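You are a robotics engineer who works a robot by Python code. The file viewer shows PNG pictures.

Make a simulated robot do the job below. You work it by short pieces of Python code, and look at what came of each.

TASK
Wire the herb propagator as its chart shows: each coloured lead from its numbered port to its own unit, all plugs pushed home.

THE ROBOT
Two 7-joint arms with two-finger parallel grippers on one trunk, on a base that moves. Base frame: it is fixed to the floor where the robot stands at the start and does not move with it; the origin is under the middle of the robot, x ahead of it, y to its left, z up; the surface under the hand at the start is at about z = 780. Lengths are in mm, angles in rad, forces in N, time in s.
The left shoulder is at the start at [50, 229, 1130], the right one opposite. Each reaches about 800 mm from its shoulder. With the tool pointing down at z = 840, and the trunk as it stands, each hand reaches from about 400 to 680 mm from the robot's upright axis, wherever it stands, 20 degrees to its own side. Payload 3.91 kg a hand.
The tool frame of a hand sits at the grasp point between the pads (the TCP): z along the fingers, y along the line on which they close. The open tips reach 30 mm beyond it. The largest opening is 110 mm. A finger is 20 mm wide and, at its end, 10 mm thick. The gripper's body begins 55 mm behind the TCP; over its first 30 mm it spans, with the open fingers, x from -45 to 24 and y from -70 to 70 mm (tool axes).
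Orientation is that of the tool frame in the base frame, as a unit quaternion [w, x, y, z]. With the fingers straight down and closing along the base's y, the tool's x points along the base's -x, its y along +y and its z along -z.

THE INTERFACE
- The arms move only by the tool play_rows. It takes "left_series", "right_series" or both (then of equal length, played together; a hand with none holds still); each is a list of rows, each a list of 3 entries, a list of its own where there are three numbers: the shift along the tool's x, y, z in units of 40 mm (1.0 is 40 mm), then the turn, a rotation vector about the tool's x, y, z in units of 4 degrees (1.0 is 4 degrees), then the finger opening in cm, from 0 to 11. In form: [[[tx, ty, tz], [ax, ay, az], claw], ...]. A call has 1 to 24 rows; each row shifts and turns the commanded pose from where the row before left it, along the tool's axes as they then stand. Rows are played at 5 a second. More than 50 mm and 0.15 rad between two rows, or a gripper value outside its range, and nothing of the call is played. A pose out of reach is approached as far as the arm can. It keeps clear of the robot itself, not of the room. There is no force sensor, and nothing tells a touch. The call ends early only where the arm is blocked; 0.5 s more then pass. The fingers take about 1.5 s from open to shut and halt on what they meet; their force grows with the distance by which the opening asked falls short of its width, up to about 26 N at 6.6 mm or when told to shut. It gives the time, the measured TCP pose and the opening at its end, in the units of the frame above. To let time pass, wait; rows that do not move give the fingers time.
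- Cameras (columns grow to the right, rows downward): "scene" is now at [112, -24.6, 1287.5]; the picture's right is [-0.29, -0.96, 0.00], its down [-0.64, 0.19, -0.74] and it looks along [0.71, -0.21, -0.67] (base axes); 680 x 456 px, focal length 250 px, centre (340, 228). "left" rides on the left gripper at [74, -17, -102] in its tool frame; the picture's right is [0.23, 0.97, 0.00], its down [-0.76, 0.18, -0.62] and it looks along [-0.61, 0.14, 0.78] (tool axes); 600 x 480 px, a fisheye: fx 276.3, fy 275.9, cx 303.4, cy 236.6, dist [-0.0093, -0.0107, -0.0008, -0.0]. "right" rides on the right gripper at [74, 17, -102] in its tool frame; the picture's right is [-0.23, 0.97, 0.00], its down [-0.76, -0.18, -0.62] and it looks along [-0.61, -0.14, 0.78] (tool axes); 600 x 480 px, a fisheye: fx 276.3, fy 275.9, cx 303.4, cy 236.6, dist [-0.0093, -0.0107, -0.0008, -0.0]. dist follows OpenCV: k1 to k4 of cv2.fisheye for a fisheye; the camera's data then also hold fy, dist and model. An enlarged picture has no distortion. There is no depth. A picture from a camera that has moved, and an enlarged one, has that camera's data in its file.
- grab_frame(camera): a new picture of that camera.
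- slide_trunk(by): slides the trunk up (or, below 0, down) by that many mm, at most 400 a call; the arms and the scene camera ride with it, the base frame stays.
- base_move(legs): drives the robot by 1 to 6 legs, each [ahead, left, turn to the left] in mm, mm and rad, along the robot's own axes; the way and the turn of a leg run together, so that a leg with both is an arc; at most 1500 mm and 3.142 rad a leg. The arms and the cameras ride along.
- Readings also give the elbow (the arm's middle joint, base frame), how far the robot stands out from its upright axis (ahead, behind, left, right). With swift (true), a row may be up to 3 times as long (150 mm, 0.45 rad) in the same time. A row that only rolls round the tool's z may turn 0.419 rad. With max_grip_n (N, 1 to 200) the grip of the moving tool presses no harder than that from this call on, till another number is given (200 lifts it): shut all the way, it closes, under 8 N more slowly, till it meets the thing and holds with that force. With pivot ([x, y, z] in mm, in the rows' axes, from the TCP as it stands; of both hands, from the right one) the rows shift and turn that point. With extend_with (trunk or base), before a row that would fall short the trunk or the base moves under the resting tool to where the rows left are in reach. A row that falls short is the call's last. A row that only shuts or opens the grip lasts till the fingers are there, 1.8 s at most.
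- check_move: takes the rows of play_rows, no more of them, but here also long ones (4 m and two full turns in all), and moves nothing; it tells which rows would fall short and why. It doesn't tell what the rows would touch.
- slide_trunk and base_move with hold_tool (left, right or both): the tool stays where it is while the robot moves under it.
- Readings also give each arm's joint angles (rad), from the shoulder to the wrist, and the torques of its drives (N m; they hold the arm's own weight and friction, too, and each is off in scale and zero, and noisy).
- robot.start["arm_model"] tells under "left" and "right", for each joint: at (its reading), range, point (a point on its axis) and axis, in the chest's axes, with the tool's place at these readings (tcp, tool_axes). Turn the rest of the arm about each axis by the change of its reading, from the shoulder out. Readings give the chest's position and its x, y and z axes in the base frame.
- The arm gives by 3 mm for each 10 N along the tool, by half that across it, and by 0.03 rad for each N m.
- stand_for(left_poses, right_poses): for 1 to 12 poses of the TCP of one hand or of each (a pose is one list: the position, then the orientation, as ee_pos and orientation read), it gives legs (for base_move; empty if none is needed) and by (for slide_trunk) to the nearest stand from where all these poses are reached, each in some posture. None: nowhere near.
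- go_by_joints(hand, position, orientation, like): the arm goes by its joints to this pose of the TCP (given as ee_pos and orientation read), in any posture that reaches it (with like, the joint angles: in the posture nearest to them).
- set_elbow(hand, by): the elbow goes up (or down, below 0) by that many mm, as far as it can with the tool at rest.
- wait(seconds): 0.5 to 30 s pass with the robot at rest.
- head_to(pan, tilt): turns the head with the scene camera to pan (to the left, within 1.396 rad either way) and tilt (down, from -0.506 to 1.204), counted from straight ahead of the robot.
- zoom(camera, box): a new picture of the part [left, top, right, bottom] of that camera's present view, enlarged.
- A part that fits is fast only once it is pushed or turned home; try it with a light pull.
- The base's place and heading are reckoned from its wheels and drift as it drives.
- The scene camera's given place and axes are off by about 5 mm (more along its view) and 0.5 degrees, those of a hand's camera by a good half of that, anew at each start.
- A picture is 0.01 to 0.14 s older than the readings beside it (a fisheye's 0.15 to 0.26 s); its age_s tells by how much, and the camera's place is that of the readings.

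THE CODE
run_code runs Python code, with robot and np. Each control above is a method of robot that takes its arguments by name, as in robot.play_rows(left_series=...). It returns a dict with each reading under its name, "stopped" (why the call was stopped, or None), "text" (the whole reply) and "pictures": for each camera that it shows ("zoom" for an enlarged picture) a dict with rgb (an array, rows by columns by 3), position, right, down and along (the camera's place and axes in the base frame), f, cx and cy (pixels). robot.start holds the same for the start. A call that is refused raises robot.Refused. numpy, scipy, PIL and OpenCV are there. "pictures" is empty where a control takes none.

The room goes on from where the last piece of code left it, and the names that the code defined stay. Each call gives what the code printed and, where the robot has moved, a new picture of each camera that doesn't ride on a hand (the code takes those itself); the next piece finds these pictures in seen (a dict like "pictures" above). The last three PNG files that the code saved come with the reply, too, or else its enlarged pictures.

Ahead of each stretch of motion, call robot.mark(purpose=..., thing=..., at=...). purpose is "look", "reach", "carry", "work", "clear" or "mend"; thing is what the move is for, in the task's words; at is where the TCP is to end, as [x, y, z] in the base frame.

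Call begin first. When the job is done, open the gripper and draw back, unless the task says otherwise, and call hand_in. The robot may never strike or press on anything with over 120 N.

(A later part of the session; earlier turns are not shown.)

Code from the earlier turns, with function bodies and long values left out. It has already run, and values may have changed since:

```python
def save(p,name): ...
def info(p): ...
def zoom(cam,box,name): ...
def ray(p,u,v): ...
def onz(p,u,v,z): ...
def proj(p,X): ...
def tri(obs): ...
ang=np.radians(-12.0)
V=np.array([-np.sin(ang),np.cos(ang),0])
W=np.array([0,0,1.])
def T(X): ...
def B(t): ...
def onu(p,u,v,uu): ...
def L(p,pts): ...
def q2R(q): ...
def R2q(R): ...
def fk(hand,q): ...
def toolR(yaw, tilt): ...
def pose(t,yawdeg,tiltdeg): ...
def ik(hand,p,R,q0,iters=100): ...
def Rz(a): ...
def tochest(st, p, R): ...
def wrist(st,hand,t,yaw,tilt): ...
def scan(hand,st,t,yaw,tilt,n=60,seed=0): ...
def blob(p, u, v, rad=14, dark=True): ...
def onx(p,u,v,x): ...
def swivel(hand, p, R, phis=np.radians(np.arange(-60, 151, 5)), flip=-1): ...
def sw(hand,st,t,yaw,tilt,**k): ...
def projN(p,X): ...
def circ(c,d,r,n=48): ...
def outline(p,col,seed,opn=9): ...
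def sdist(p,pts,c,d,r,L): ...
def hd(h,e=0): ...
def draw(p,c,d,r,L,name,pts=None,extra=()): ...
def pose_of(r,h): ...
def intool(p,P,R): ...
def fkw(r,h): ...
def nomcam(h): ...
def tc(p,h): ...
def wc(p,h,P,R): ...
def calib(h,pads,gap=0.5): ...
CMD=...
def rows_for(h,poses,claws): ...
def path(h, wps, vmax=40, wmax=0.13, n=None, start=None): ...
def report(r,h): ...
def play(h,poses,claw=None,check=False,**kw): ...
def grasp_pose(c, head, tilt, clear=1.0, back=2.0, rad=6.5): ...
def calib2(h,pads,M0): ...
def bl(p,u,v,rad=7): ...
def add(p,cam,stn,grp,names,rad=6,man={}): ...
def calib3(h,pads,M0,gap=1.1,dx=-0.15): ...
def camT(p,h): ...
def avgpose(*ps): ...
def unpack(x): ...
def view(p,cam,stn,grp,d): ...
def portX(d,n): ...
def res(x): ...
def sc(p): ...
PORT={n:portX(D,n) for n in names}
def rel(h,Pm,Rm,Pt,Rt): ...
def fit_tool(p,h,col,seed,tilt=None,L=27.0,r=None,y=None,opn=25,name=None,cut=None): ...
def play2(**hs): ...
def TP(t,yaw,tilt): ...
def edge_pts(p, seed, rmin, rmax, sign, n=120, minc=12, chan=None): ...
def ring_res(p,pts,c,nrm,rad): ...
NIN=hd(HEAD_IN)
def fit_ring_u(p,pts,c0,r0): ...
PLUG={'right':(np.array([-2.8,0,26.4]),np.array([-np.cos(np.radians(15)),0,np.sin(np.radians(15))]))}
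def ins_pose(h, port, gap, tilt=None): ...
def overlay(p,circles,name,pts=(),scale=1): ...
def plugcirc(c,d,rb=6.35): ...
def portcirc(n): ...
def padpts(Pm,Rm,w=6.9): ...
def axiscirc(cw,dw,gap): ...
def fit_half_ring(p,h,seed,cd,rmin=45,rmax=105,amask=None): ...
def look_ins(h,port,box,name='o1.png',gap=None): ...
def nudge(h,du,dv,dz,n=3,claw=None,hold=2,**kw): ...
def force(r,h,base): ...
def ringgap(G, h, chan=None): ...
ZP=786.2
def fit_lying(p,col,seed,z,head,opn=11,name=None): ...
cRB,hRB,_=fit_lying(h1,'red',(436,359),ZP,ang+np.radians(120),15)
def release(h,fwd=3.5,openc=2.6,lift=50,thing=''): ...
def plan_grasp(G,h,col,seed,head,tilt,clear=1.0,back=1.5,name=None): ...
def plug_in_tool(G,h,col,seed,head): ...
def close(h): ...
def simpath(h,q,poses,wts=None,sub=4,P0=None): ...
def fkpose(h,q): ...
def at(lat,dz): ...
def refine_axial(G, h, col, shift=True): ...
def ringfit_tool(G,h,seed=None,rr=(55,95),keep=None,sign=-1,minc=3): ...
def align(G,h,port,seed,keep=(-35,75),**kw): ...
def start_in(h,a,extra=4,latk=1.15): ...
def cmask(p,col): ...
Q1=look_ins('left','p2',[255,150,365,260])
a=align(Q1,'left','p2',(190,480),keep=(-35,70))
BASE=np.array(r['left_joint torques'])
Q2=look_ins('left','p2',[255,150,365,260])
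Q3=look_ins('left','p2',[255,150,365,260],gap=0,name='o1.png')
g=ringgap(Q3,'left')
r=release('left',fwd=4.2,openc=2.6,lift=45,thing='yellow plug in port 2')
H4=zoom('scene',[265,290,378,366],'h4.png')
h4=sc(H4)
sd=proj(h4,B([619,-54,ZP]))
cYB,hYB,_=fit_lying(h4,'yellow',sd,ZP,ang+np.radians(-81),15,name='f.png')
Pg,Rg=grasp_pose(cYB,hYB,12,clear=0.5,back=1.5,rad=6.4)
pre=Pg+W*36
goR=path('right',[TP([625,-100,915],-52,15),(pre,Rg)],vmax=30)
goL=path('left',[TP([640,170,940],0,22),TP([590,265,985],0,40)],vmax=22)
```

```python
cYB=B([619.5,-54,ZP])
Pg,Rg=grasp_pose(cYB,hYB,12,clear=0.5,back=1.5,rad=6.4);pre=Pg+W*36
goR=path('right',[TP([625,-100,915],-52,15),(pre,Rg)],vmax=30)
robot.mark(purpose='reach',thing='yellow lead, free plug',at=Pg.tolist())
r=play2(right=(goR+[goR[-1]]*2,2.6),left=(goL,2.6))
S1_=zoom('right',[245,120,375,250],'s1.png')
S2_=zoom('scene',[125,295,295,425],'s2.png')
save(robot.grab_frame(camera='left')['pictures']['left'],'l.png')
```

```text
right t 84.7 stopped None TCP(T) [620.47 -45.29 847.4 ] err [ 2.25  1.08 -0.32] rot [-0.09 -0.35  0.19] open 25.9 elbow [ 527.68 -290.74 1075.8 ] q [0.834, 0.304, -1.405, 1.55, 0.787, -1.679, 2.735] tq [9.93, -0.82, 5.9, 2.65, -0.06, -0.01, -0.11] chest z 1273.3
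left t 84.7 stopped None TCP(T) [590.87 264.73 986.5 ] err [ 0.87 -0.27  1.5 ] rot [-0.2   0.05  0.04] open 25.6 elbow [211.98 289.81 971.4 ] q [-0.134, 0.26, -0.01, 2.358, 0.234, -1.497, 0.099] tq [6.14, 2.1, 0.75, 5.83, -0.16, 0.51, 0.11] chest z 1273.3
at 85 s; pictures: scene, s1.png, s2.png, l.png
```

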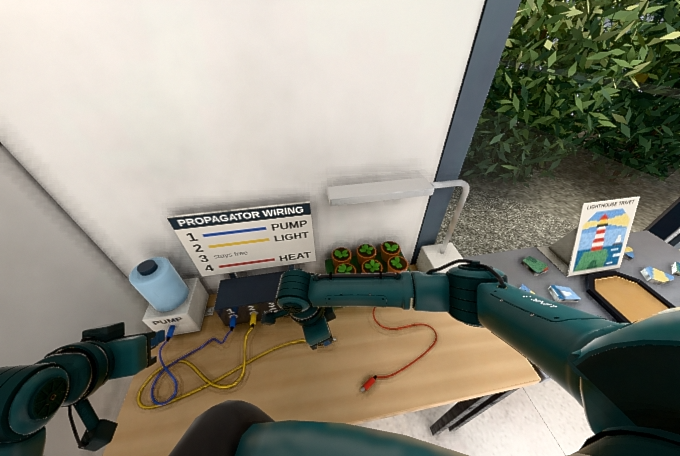

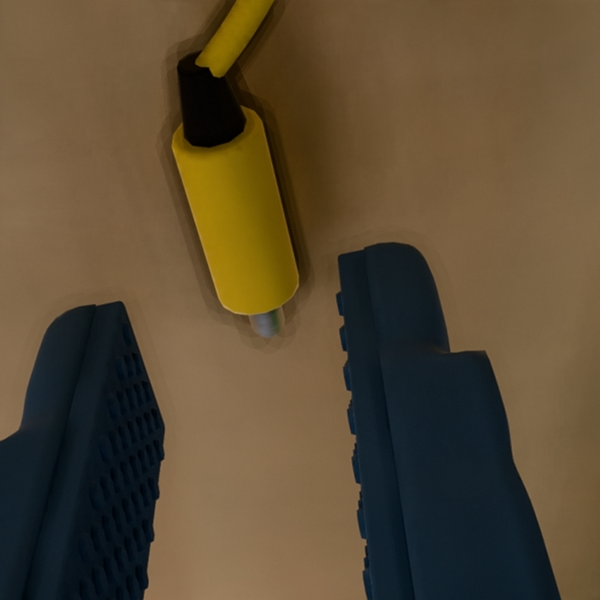

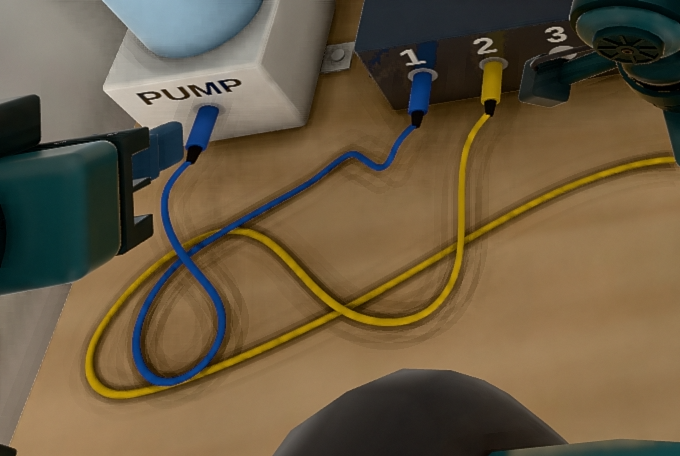

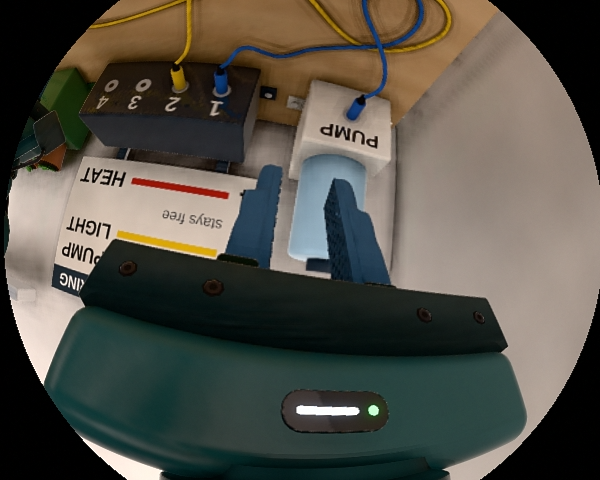

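```python
tgt,cYB,hYB=plan_grasp(S1_,'right','yellow',(237,220),hYB,12,clear=0.6,back=2.0,name='f.png')
assert np.linalg.norm((tgt[0]-CMD['right'][0])[:2])<4
pp=path('right',[tgt],vmax=12,n=4)
r=play('right',pp+[pp[-1]]*2)
T1=zoom('right',[235,130,365,260],'t1.png')
ct,dt=plug_in_tool(T1,'right','yellow',(298,335),hYB)
assert -6<ct[0]<-0.5 and abs(ct[1])<4
r=close('right')
T2=zoom('right',[235,130,365,260],'t2.png')
d=np.array([dt[0],0,dt[2]]);d/=np.linalg.norm(d);PLUG['right']=(np.array([ct[0],0,ct[2]]),d)
refine_axial(T2,'right','yellow')
overlay(tc(T2,'right'),plugcirc(*PLUG['right'],rb=6.25),'o1.png')
```

```text
yellow plug [619.59 -54.7  786.2 ] head -80.42 r,L [ 6.01 26.62] res 0.52
TCP now [618.99 -46.03 847.29] grasp [618.22 -46.58 811.82] move [ -0.77  -0.55 -35.47]
right t 86.0 stopped None TCP(T) [618.2  -46.59 811.2 ] err [ 0.74  0.33 -1.05] rot [-0.31 -0.1  -0.17] open 25.9 elbow [ 518.01 -289.02 1062.9 ] q [0.787, 0.288, -1.426, 1.464, 0.74, -1.59, 2.7] tq [9.4, -0.53, 5.56, 2.41, -0.07, 0.0, -0.06] chest z 1273.3
yellow plug [619.3  -54.62 786.2 ] head -80.5 r,L [ 6.17 27.62] res 0.48
TCP [617.8  -47.16 811.63] plug in tool [-2.22  0.13 26.45] [-0.98 -0.01  0.21] tilt 11.86531559462627
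right t 87.0 stopped None TCP(T) [618.2  -46.59 811.1 ] err [ 0.74  0.33 -1.15] rot [-0.31 -0.1  -0.17] open 11.8 elbow [ 518.01 -289.02 1062.9 ] q [0.787, 0.288, -1.426, 1.464, 0.74, -1.59, 2.7] tq [9.76, -1.25, 5.81, 2.8, -0.04, -0.12, -0.1] chest z 1273.3
axial shift 0.35
(array([-2.56,  0.  , 26.52]), array([-0.98,  0.  ,  0.21]))
at 87 s; pictures: scene, t1.png, t2.png, o1.png
```

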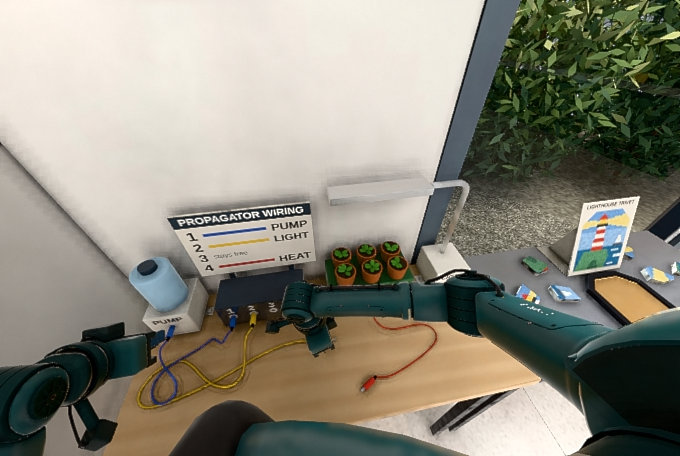

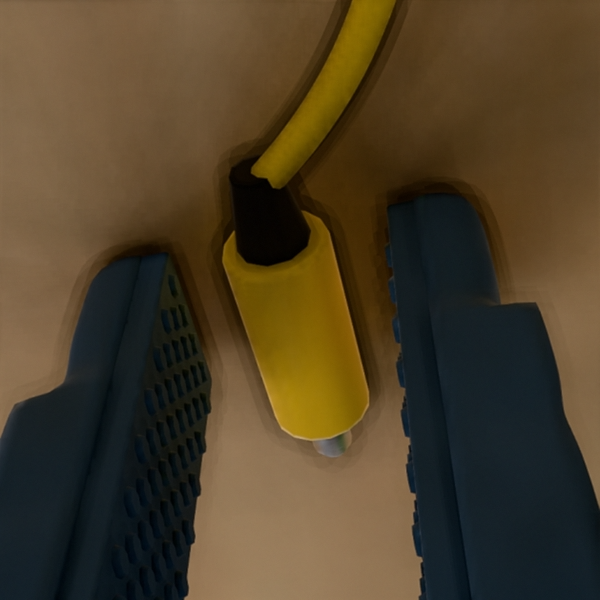

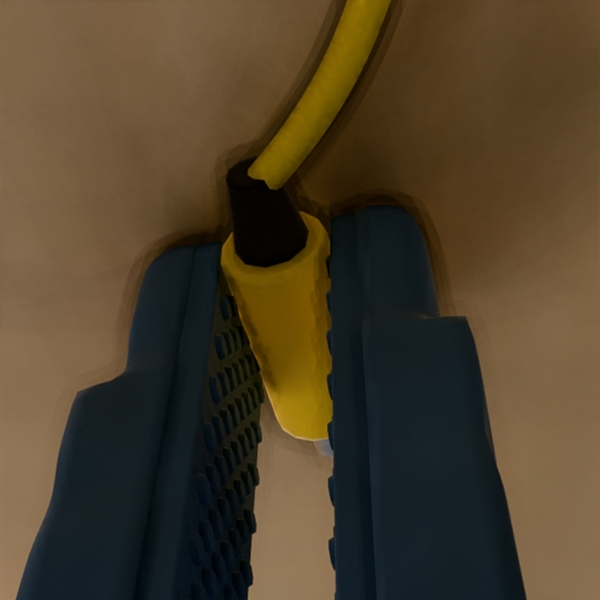

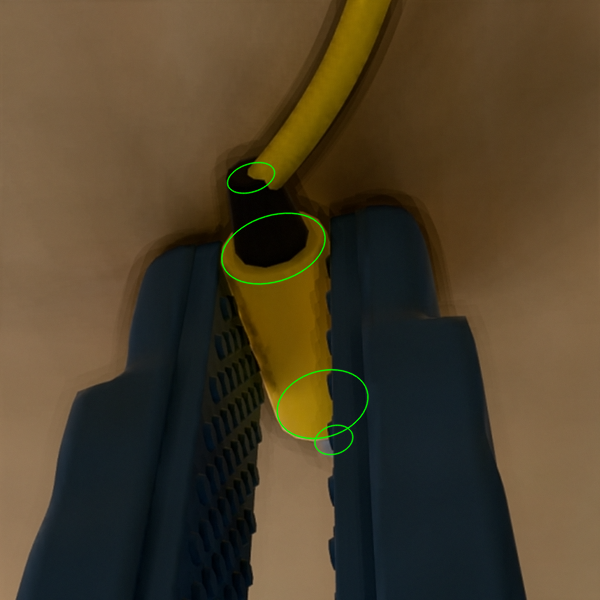

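```python
pre=ins_pose('right',PORT['light'],20);print(T(pre[0]))
P0,R0=CMD['right']
go=path('right',[(P0+W*40-V*15,R0),TP([625,-200,885],-60,12),TP([628,-380,868],-20,12),(pre[0]-NIN*16+W*3,pre[1]),pre],vmax=29)
o=simpath('right',r['right_joint angles'],go);print(np.array([x[0] for x in o])[:,5].min(),o[-1])
play('right',go,check=True)
assert len(go)<=22
robot.mark(purpose='carry',thing='yellow lead to LIGHT',at=pre[0].tolist())
r=play('right',go+[go[-1]]*2)
U1=look_ins('right','light',[250,150,360,260])
```

```text
[ 663.52 -423.07  849.83]
-1.6889127274006877 (array([ 0.86,  1.31, -1.5 ,  1.64,  1.17, -0.8 ,  0.61]), array([ 401.07, -526.34, 1208.35]))
17 every row is in reach
right t 91.1 stopped None TCP(T) [ 663.93 -423.82  850.3 ] err [ 0.41 -0.75  0.47] rot [ 0.18 -0.16 -0.09] open 11.8 elbow [ 398.29 -526.6  1210.7 ] q [0.833, 1.309, -1.47, 1.642, 1.162, -0.799, 0.613] tq [6.77, 5.58, 7.08, 0.4, 0.12, 0.29, -0.11] chest z 1274.1
plug [ 671.32 -423.29  824.63] gap by readings 20.1
at 91 s; pictures: scene, g.png, o1.png
```

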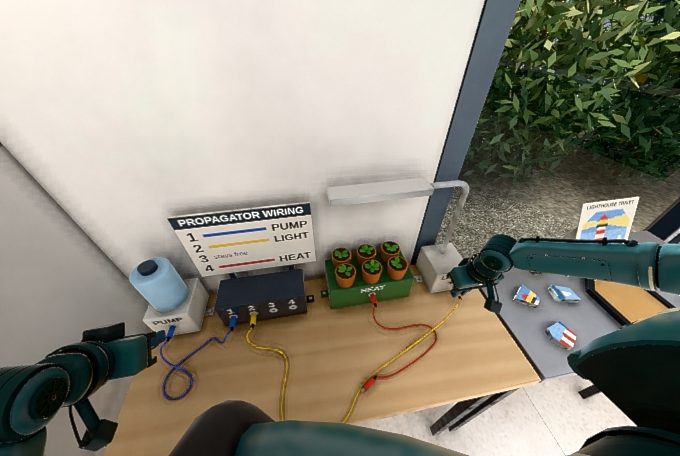

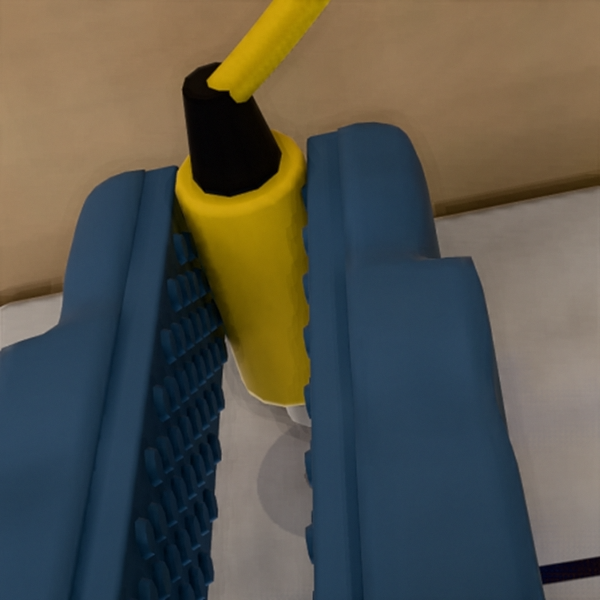

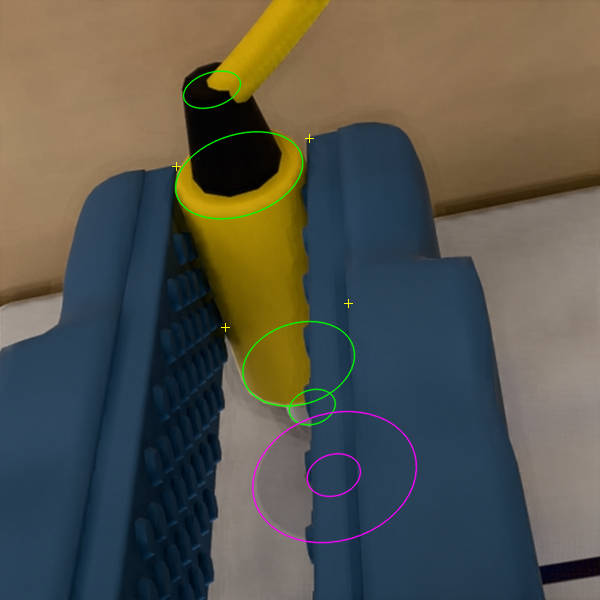

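```python
a=align(U1,'right','light',(338,472),keep=(-25,62),sign=1,rr=(52,95))
assert abs(a[1])<2 and abs(a[2])<2 and 8<a[0]<15
BASE=np.array(r['right_joint torques'])
robot.mark(purpose='work',thing='yellow plug into LIGHT',at=ins_pose('right',PORT['light'],0)[0].tolist())
r=start_in('right',a)
force(r,'right',BASE)
U2=look_ins('right','light',[250,150,360,260]);ringgap(U2,'right',chan=lambda g:-g.mean(2))
U3=zoom('scene',[260,295,470,436],'u3.png')
```

```text
ring: gap 19.83 lateral 0.62 res 0.16 n 58
port now [ 704.98 -422.88  824.4 ] prior [ 704.97 -423.38  824.4 ] tip->port in 11.60 left 0.59 up -0.21 axis off deg [0.04 0.14]
right t 92.3 stopped None TCP(T) [ 677.45 -422.99  850.4 ] err [-1.68 -0.49  0.78] rot [0.22 0.07 0.02] open 11.8 elbow [ 411.58 -517.95 1202.  ] q [0.888, 1.269, -1.51, 1.583, 1.199, -0.813, 0.581] tq [9.42, 5.02, 9.41, 0.52, -0.35, 1.12, -0.16] chest z 1274.0
push force (in,left,up) [4.18 0.02 2.1 ] res [-0.04 -0.41  0.06  0.44 -0.06 -0.03 -0.05]
plug [ 685.39 -422.22  824.67] gap by readings 6.1
ring gap 6.85 contrast 10
at 92 s; pictures: scene, g.png, o1.png, u3.png
```

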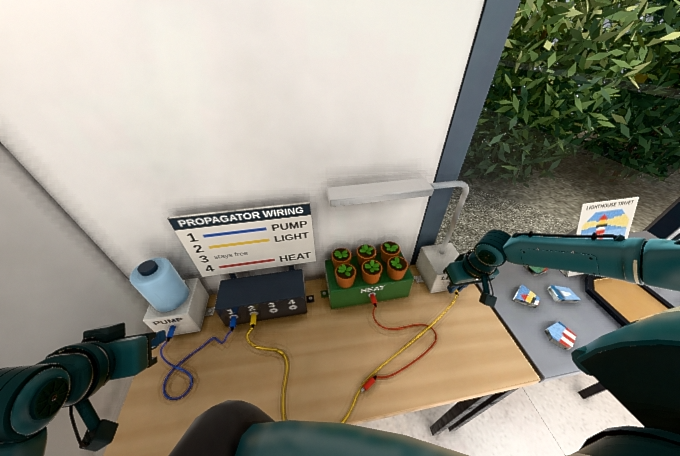

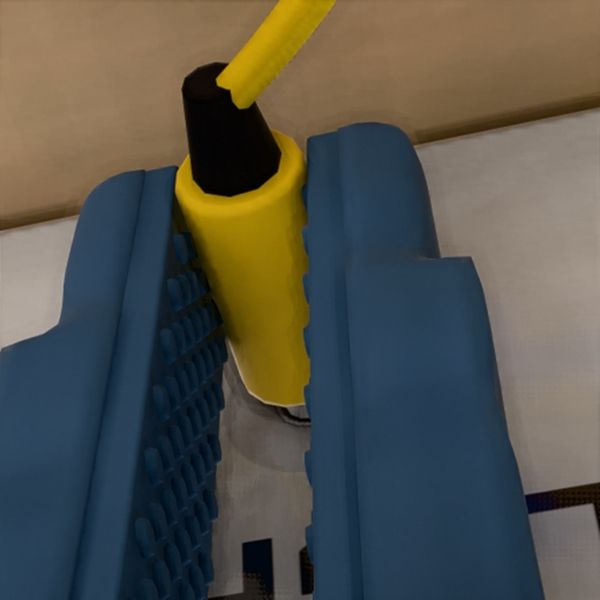

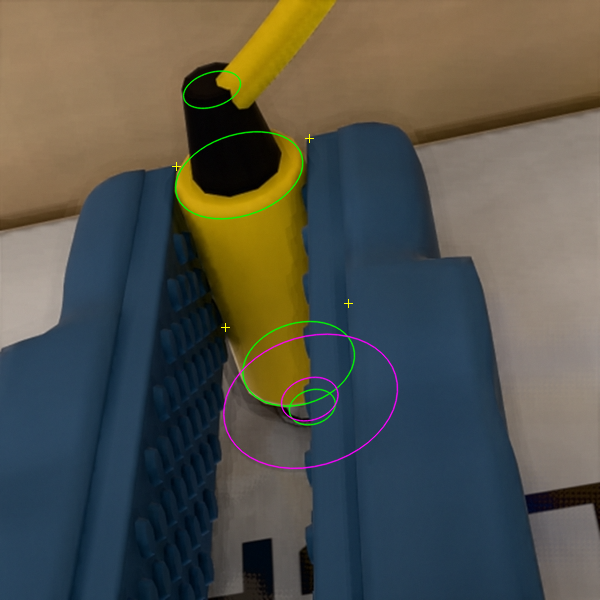

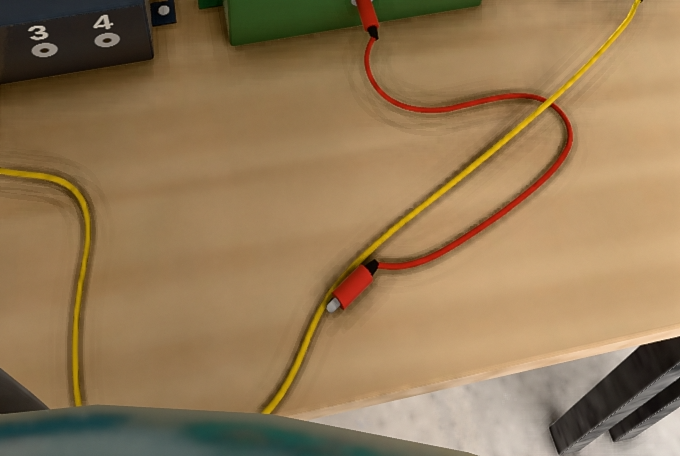

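```python
r=nudge('right',16,0,-0.3,n=4)
F=force(r,'right',BASE)
U4=look_ins('right','light',[250,150,360,260],gap=0,name='o1.png');g=ringgap(U4,'right',chan=lambda g:-g.mean(2))
```

```text
right t 93.6 stopped None TCP(T) [ 685.03 -422.61  850.5 ] err [-10.09   0.02   1.18] rot [0.14 1.46 0.01] open 11.8 elbow [ 419.64 -517.87 1199.5 ] q [0.901, 1.237, -1.501, 1.532, 1.241, -0.846, 0.536] tq [14.0, 3.46, 14.78, -1.32, -1.52, 3.78, -0.13] chest z 1274.7
push force (in,left,up) [19.66 -0.28 -1.66] res [-0.91  0.04  0.9   0.34 -0.04 -0.01 -0.03]
plug [ 692.16 -422.21  825.02] gap by readings -0.7
ring gap 0.15 contrast 14
at 94 s; pictures: scene, g.png, o1.png
```

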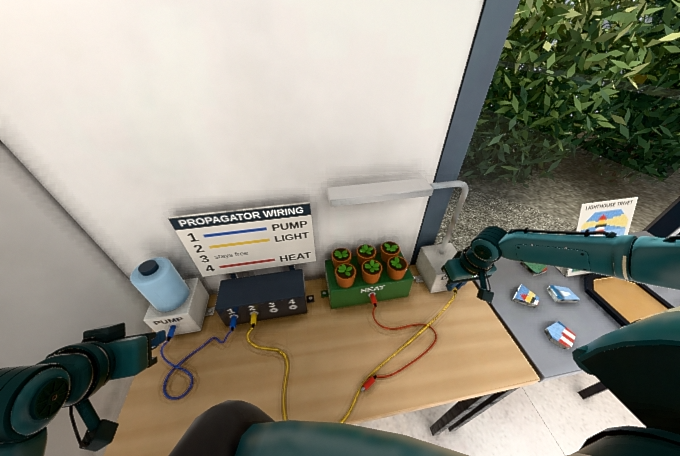

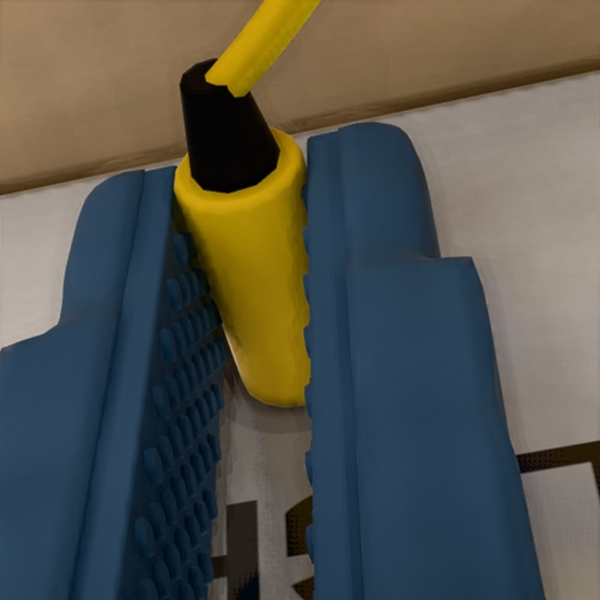

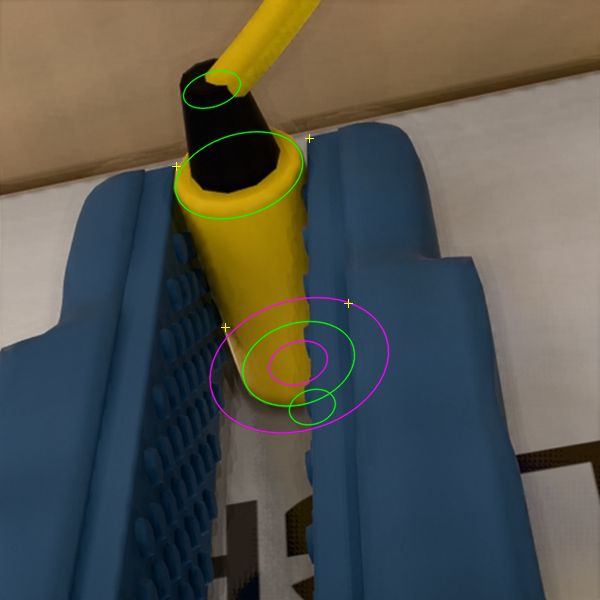

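```python
r=nudge('right',-14.5,0,0,n=3)
force(r,'right',BASE)
U5=look_ins('right','light',[250,150,360,260],gap=0,name='o1.png');g=ringgap(U5,'right',chan=lambda g:-g.mean(2))
V1=zoom('scene',[315,350,428,426],'v1.png');v1=sc(V1)
sd=proj(v1,cRB);cRB,hRB,_=fit_lying(v1,'red',sd,ZP,hRB,15)
u3=sc(U3)
for uv in ((0,172),(60,180),(88,230),(78,330),(77,403),(268,410),(300,360),(325,305),(350,268),(420,210),(550,102)): print(uv,T(onz(u3,*uv,782)))
print('edge',T(onz(u3,400,396,780)),T(onz(u3,670,325,780)))
save(robot.grab_frame(camera='right')['pictures']['right'],'r.png')
```

```text
right t 95.0 stopped None TCP(T) [ 685.07 -422.29  849.4 ] err [4.44 0.22 0.08] rot [ 0.15 -0.63  0.04] open 11.8 elbow [ 415.2  -520.55 1203.3 ] q [0.883, 1.262, -1.499, 1.571, 1.192, -0.805, 0.579] tq [6.13, 5.46, 5.7, 1.4, 0.45, -0.41, -0.23] chest z 1273.7
push force (in,left,up) [-4.74  0.45  2.23] res [ 0.58 -0.66 -0.33  0.23 -0.06 -0.04 -0.11]
plug [ 691.7  -421.33  823.47] gap by readings -0.2
ring gap 0.80 contrast 12
red plug [ 511.47 -132.52  786.2 ] head 118.47 r,L [ 6.28 25.14] res 0.19
(0, 172) [637.38 112.72 782.  ]
(60, 180) [622.82  67.31 782.  ]
(88, 230) [583.12  47.26 782.  ]
(78, 330) [521.25  55.63 782.  ]
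(77, 403) [481.14  57.   782.  ]
(268, 410) [455.31 -61.98 782.  ]
(300, 360) [477.37 -87.7  782.  ]
(325, 305) [ 504.94 -111.48  782.  ]
(350, 268) [ 523.82 -134.38  782.  ]
(420, 210) [ 551.64 -195.68  782.  ]
(550, 102) [ 611.64 -327.49  782.  ]
edge [ 447.21 -146.72  780.  ] [ 451.12 -338.36  780.  ]
at 95 s; pictures: scene, o1.png, v1.png, r.png
```

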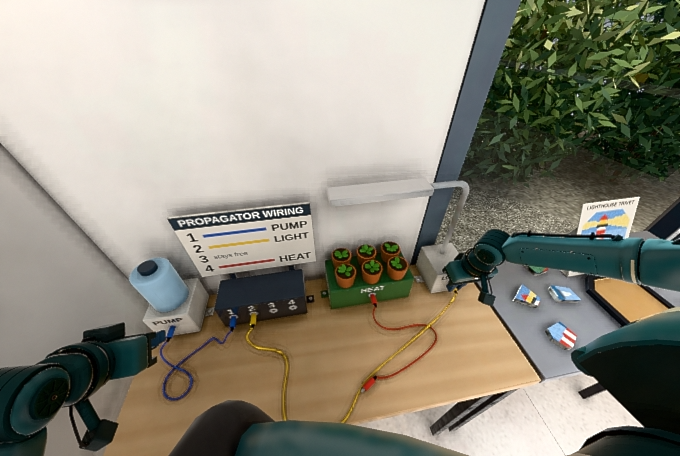

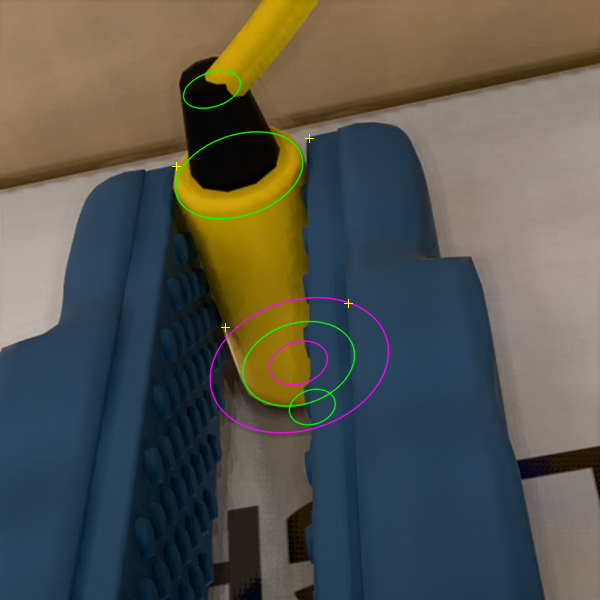

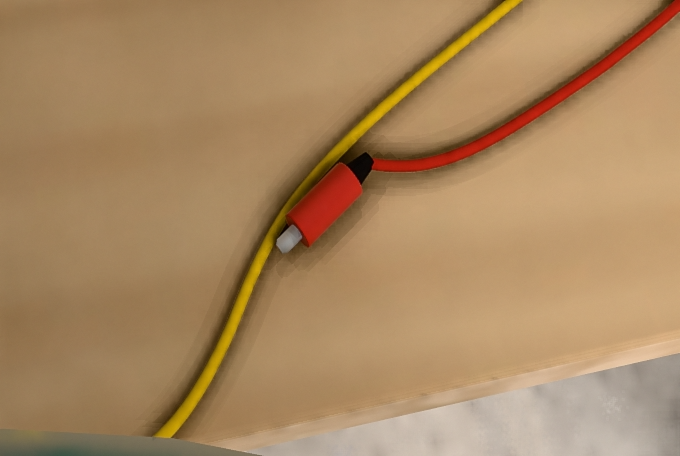

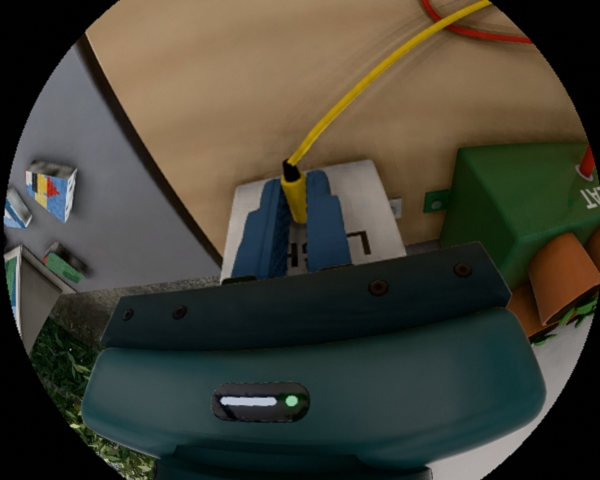

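```python
Pg,Rg=grasp_pose(cRB,hRB,12,clear=0.5,back=2,rad=6.4);far=-np.cross(W,hd(hRB));pre=Pg+W*36-far*2.5
yw=np.degrees(hRB-ang)
P0,R0=CMD['right'];top=(P0+NIN*4-R0[:,2]*45-NIN*5,R0)
wps=[TP([610,-330,912],40,12),TP([535,-175,882],yw-18,12),(pre,Rg)]
go=path('right',wps,vmax=34,wmax=0.14,start=top)
o=simpath('right',r['right_joint angles'],[top]+go);print(len(go),o[-1])
play('right',[top]+go,check=True)
r=release('right',fwd=4.2,openc=2.4,lift=45,thing='yellow plug in LIGHT')
go=path('right',wps,vmax=34,wmax=0.14)
robot.mark(purpose='reach',thing='red lead, free plug',at=Pg.tolist())
r=play('right',go+[go[-1]]*2,claw=2.0)
W1=zoom('right',[235,110,375,250],'w1.png')
save(robot.grab_frame(camera='right')['pictures']['right'],'r.png')
```

```text
16 (array([ 0.92,  0.89, -1.71,  2.08,  1.  , -1.08, -0.68]), array([ 482.16, -451.64, 1142.04]))
17 every row is in reach
right t 96.5 stopped None TCP(T) [ 670.8  -421.54  893.8 ] err [0.23 0.9  0.44] rot [ 0.09 -0.04  0.03] open 24.0 elbow [ 396.   -531.69 1225.8 ] q [0.922, 1.363, -1.456, 1.714, 1.215, -0.901, 0.592] tq [7.59, 5.33, 7.72, 0.52, 0.08, 0.11, -0.16] chest z 1273.7
right t 100.2 stopped None TCP(T) [ 513.51 -140.4   848.  ] err [0.32 0.55 0.28] rot [-0.06  0.27 -0.36] open 19.8 elbow [ 486.   -450.09 1144.9 ] q [0.941, 0.887, -1.738, 2.077, 1.005, -1.068, -0.668] tq [8.1, 2.6, 5.55, 2.25, 0.26, 0.21, -0.15] chest z 1272.2
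at 100 s; pictures: scene, w1.png, r.png
```

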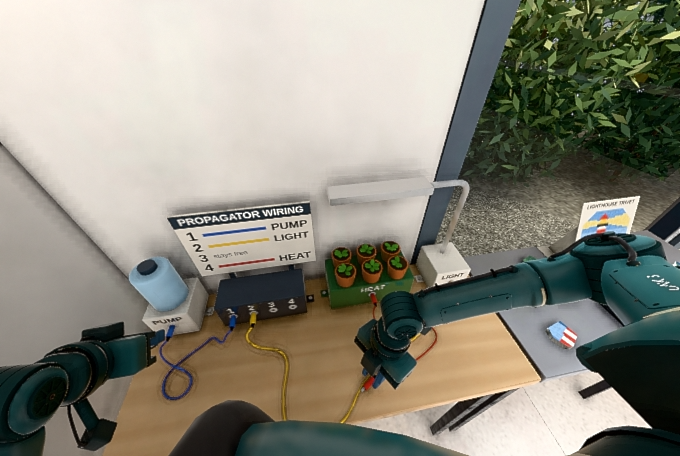

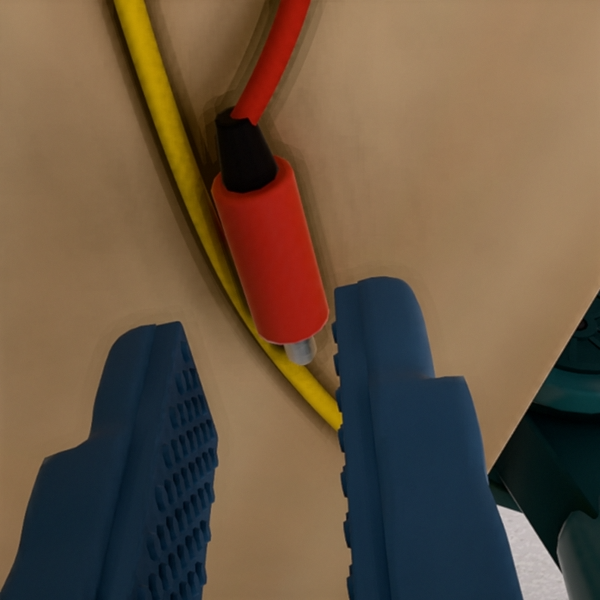

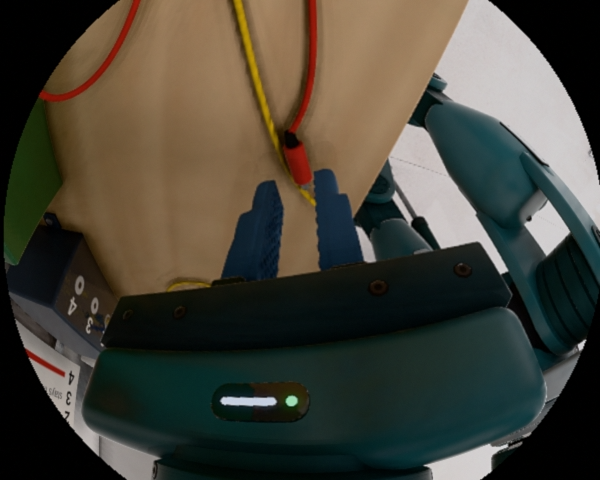

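```python
Pm,Rm=avgpose(camT(W1,'right'),pose_of(r,'right'),CMD['right']);w1=wc(W1,'right',Pm,Rm)
cRB,hRB,_=fit_lying(w1,'red',(270,260),ZP,hRB,name='f.png')
far=-np.cross(W,hd(hRB))
for uv in ((130,0),(155,90),(180,165),(200,215),(225,272),(250,320),(280,358),(305,383),(335,415)):
    e=onz(w1,*uv,782)-cRB;print(uv,'along %.1f far %.1f'%(e@hd(hRB),e@far))
print('yellow dia',np.linalg.norm(onz(w1,142,92,782)-onz(w1,168,88,782)))
```

```text
red plug [ 507.97 -132.72  786.2 ] head 119.18 r,L [ 6.23 26.81] res 0.28
(130, 0) along -41.7 far 9.7
(155, 90) along -28.8 far 10.5
(180, 165) along -16.5 far 10.6
(200, 215) along -7.3 far 10.2
(225, 272) along 4.3 far 9.3
(250, 320) along 15.2 far 7.8
(280, 358) along 24.9 far 4.7
(305, 383) along 32.0 far 1.6
(335, 415) along 41.6 far -2.2
yellow dia 3.8661440349751333
at 100 s; pictures: f.png
```

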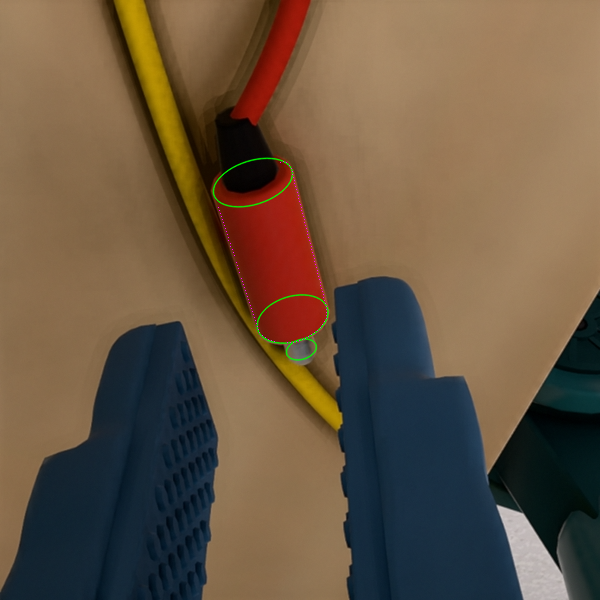

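```python
Pg,Rg=grasp_pose(cRB,hRB,12,clear=0.6,back=2,rad=6.4)
Pc,Rc_=rel('right',Pm,Rm,Pg,Rg);print(T(Pc-CMD['right'][0]))
def at(lat,dz): return (Pc+far*lat+W*dz,Rc_)
l0=-1.7
seq=[at(l0,29),at(l0,18),at(l0,9),at(l0,5.2),at(l0-3,4.9),at(l0-8,4.9),at(l0-13,4.9),at(l0-15.5,4.3),at(l0-15,1.5),at(l0-14.5,0),at(l0-14.5,0),at(l0-14.5,0)]
r=play('right',seq,claw=2.0)
X1=zoom('right',[235,130,365,260],'x1.png')
ct,dt=plug_in_tool(X1,'right','red',(290,330),hRB)
```

```text
[ -0.79   1.09 -35.53]
right t 102.7 stopped None TCP(T) [ 499.76 -146.9   810.9 ] err [ 1.5   0.85 -1.29] rot [-0.01  0.43 -0.15] open 19.7 elbow [ 479.56 -448.19 1128.8 ] q [0.862, 0.874, -1.768, 2.018, 0.92, -1.0, -0.672] tq [6.86, 1.63, 4.82, 3.16, 0.11, 0.43, -0.12] chest z 1272.3
red plug [ 496.03 -138.61  786.2 ] head 121.57 r,L [ 6.17 27.73] res 0.29
TCP [ 498.07 -147.39  811.15] plug in tool [-3.34 -2.48 26.2 ] [-0.98  0.04  0.21] tilt 11.860618703201048
at 103 s; pictures: scene, x1.png
```

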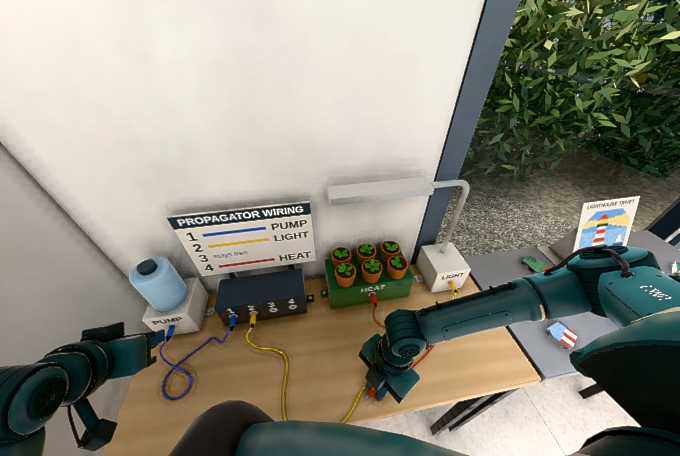

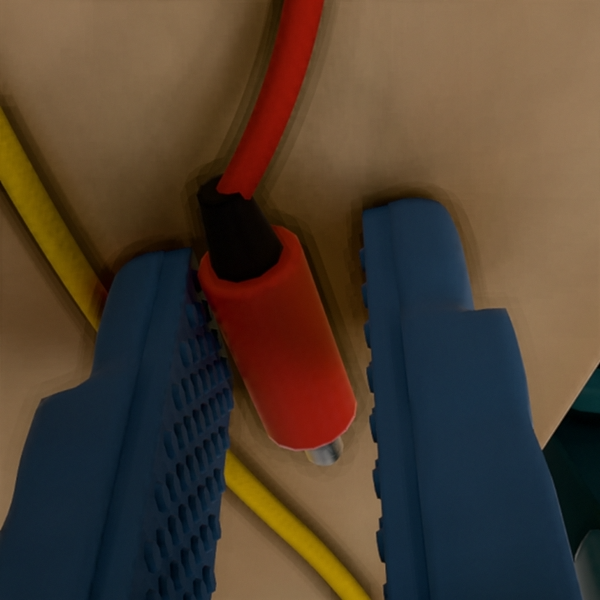

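```python
up=(CMD['right'][0]+W*0.4,CMD['right'][1])
r=play('right',[up,up],claw=0.0)
X2=zoom('right',[235,130,365,260],'x2.png')
d=np.array([dt[0],0,dt[2]]);d/=np.linalg.norm(d);PLUG['right']=(np.array([ct[0],0,ct[2]+0.3]),d)
refine_axial(X2,'right','red')
overlay(tc(X2,'right'),plugcirc(*PLUG['right'],rb=6.25),'o1.png')
pre=ins_pose('right',PORT['p4'],20);print(T(pre[0]))
P0,R0=CMD['right']
go=path('right',[(P0+W*36,R0),TP([570,-75,872],62,12),TP([632,10,862],10,12),(pre[0]-NIN*12+W*2,pre[1]),pre],vmax=26,wmax=0.145)
o=simpath('right',r['right_joint angles'],go);print(np.array([x[0] for x in o])[:,5].min(),o[-1])
play('right',go,check=True)
```

```text
right t 103.5 stopped None TCP(T) [ 499.74 -146.81  811.  ] err [ 1.48  0.95 -1.59] rot [ 0.29  0.07 -0.18] open 11.4 elbow [ 477.29 -448.06 1129.7 ] q [0.86, 0.88, -1.768, 2.019, 0.918, -0.988, -0.675] tq [6.73, 2.67, 5.41, 2.92, 0.13, 0.28, -0.13] chest z 1272.2
axial shift 0.10
(array([-3.44,  0.  , 26.52]), array([-0.98,  0.  ,  0.21]))
[665.96  22.95 849.64]
-1.5036748376293336 (array([ 0.79,  0.19, -1.29,  1.43,  0.61, -1.48,  1.27]), array([ 519.  , -256.42, 1058.98]))
18 every row is in reach
at 104 s; pictures: scene, x2.png, o1.png
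```

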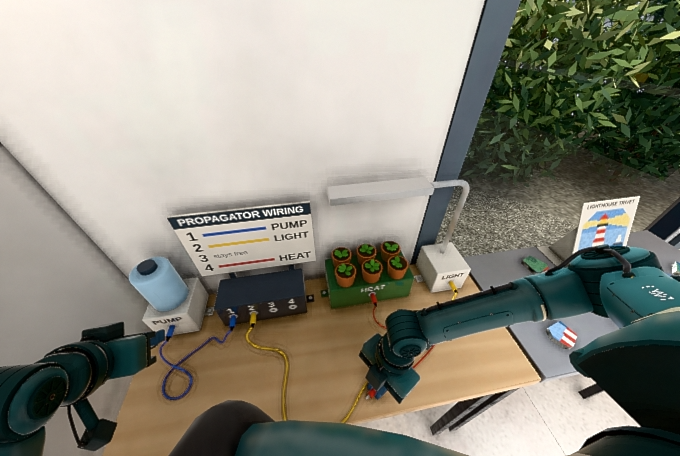

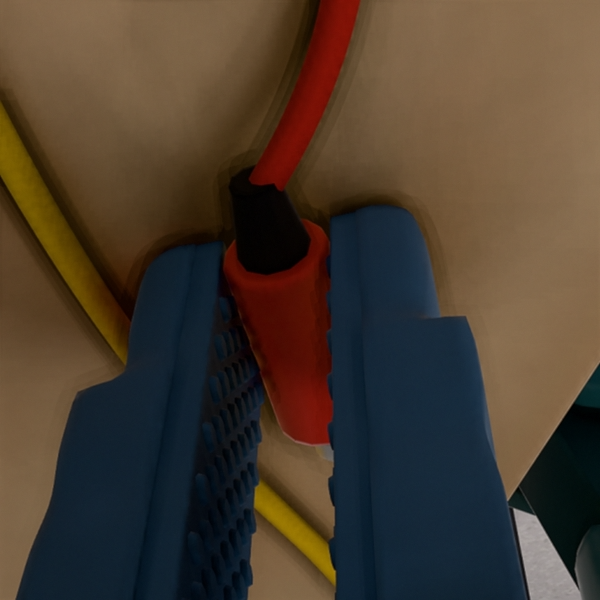

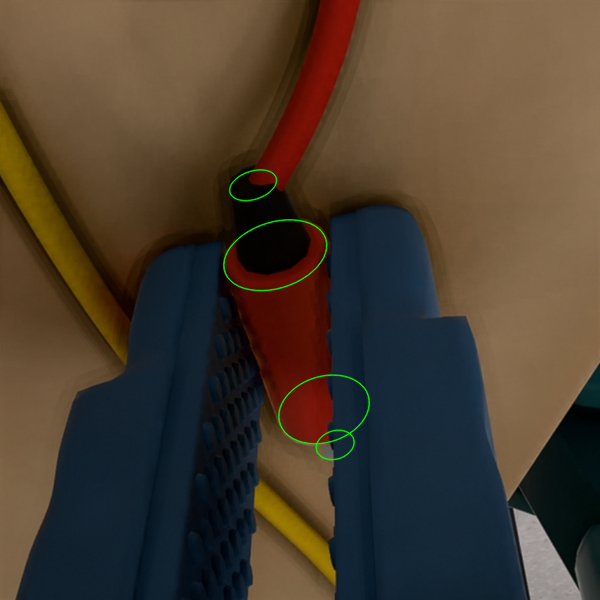

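```python
robot.mark(purpose='carry',thing='red lead to port 4',at=pre[0].tolist())
r=play('right',go+[go[-1]]*2)
Y1=look_ins('right','p4',[250,150,360,260])
Y2=zoom('scene',[240,270,490,438],'y2.png')
```

```text
right t 107.7 stopped None TCP(T) [667.95  22.36 848.9 ] err [ 1.99 -0.59 -0.74] rot [-0.04 -0.13 -0.07] open 11.4 elbow [ 520.5  -254.55 1059.4 ] q [0.778, 0.187, -1.278, 1.424, 0.592, -1.478, 1.258] tq [10.5, -1.73, 5.66, 2.81, -0.08, 0.29, -0.18] chest z 1272.6
plug [676.21  23.28 824.21] gap by readings 18.6
at 108 s; pictures: scene, g.png, o1.png, y2.png
```

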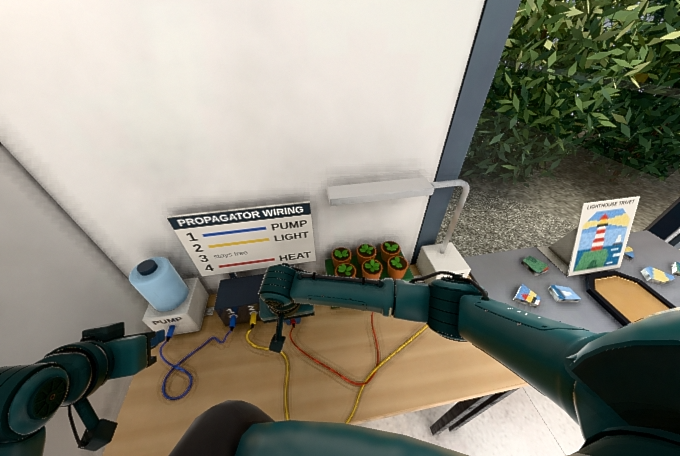

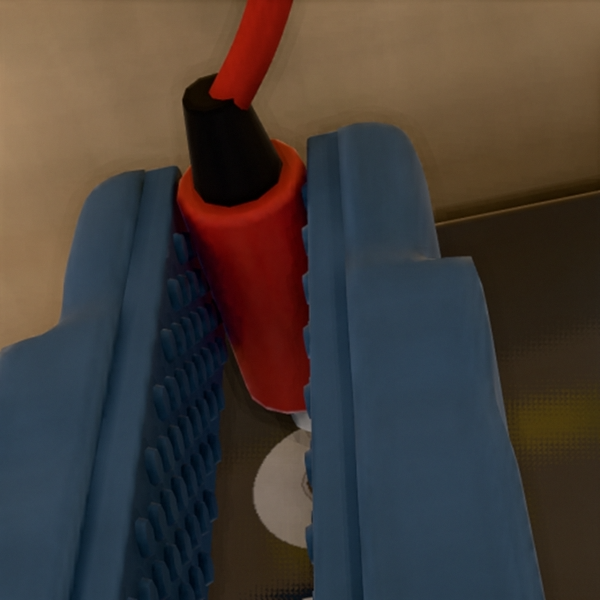

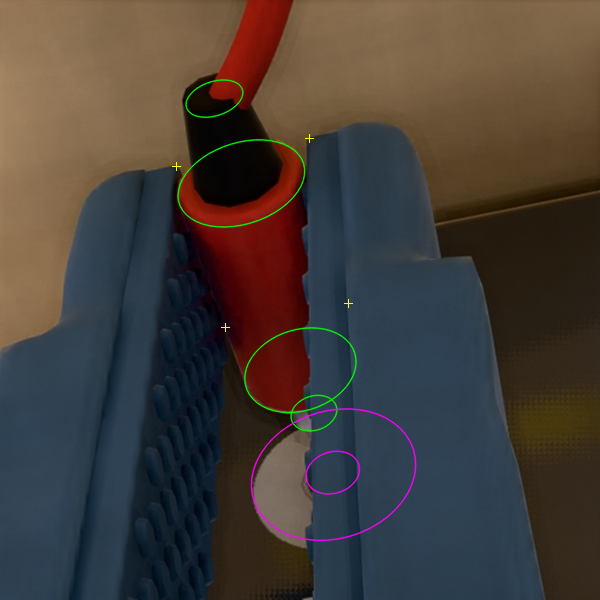

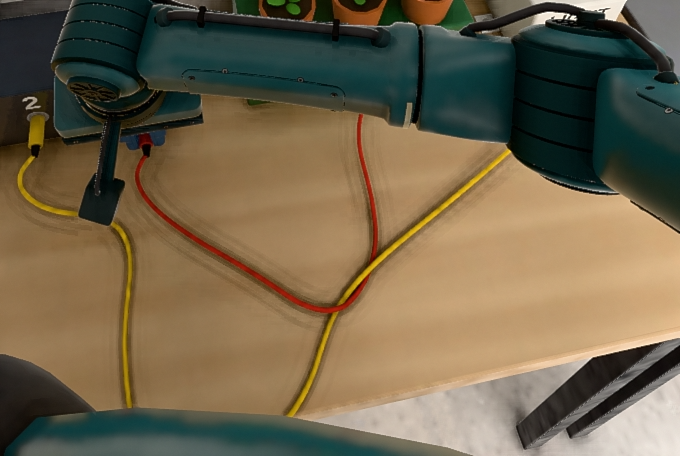

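```python
a=align(Y1,'right','p4',(335,481),keep=(-30,65),rr=(52,95))
assert abs(a[1])<2 and abs(a[2])<2 and 8<a[0]<15
BASE=np.array(r['right_joint torques'])
robot.mark(purpose='work',thing='red plug into port 4',at=ins_pose('right',PORT['p4'],0)[0].tolist())
r=start_in('right',a)
force(r,'right',BASE)
Y3=look_ins('right','p4',[250,150,360,260]);ringgap(Y3,'right')
```

```text
ring: gap 20.35 lateral -0.20 res 0.15 n 64
port now [709.05  22.79 824.75] prior [708.28  22.64 824.4 ] tip->port in 11.32 left -0.12 up 0.45 axis off deg [0.02 0.07]
right t 109.0 stopped None TCP(T) [680.49  22.98 849.8 ] err [-0.79  0.29 -0.29] rot [0.   0.21 0.04] open 11.4 elbow [ 520.35 -253.35 1061.1 ] q [0.796, 0.171, -1.264, 1.37, 0.611, -1.464, 1.223] tq [12.39, -2.19, 7.17, 2.34, -0.78, 0.99, -0.14] chest z 1272.6
push force (in,left,up) [ 4.36  1.87 -0.33] res [-0.01 -0.37  0.54 -0.31  0.01  0.    0.08]
plug [688.51  23.01 824.12] gap by readings 6.3
ring gap 7.35 contrast 54
at 109 s; pictures: scene, o2.png, g.png, o1.png
```

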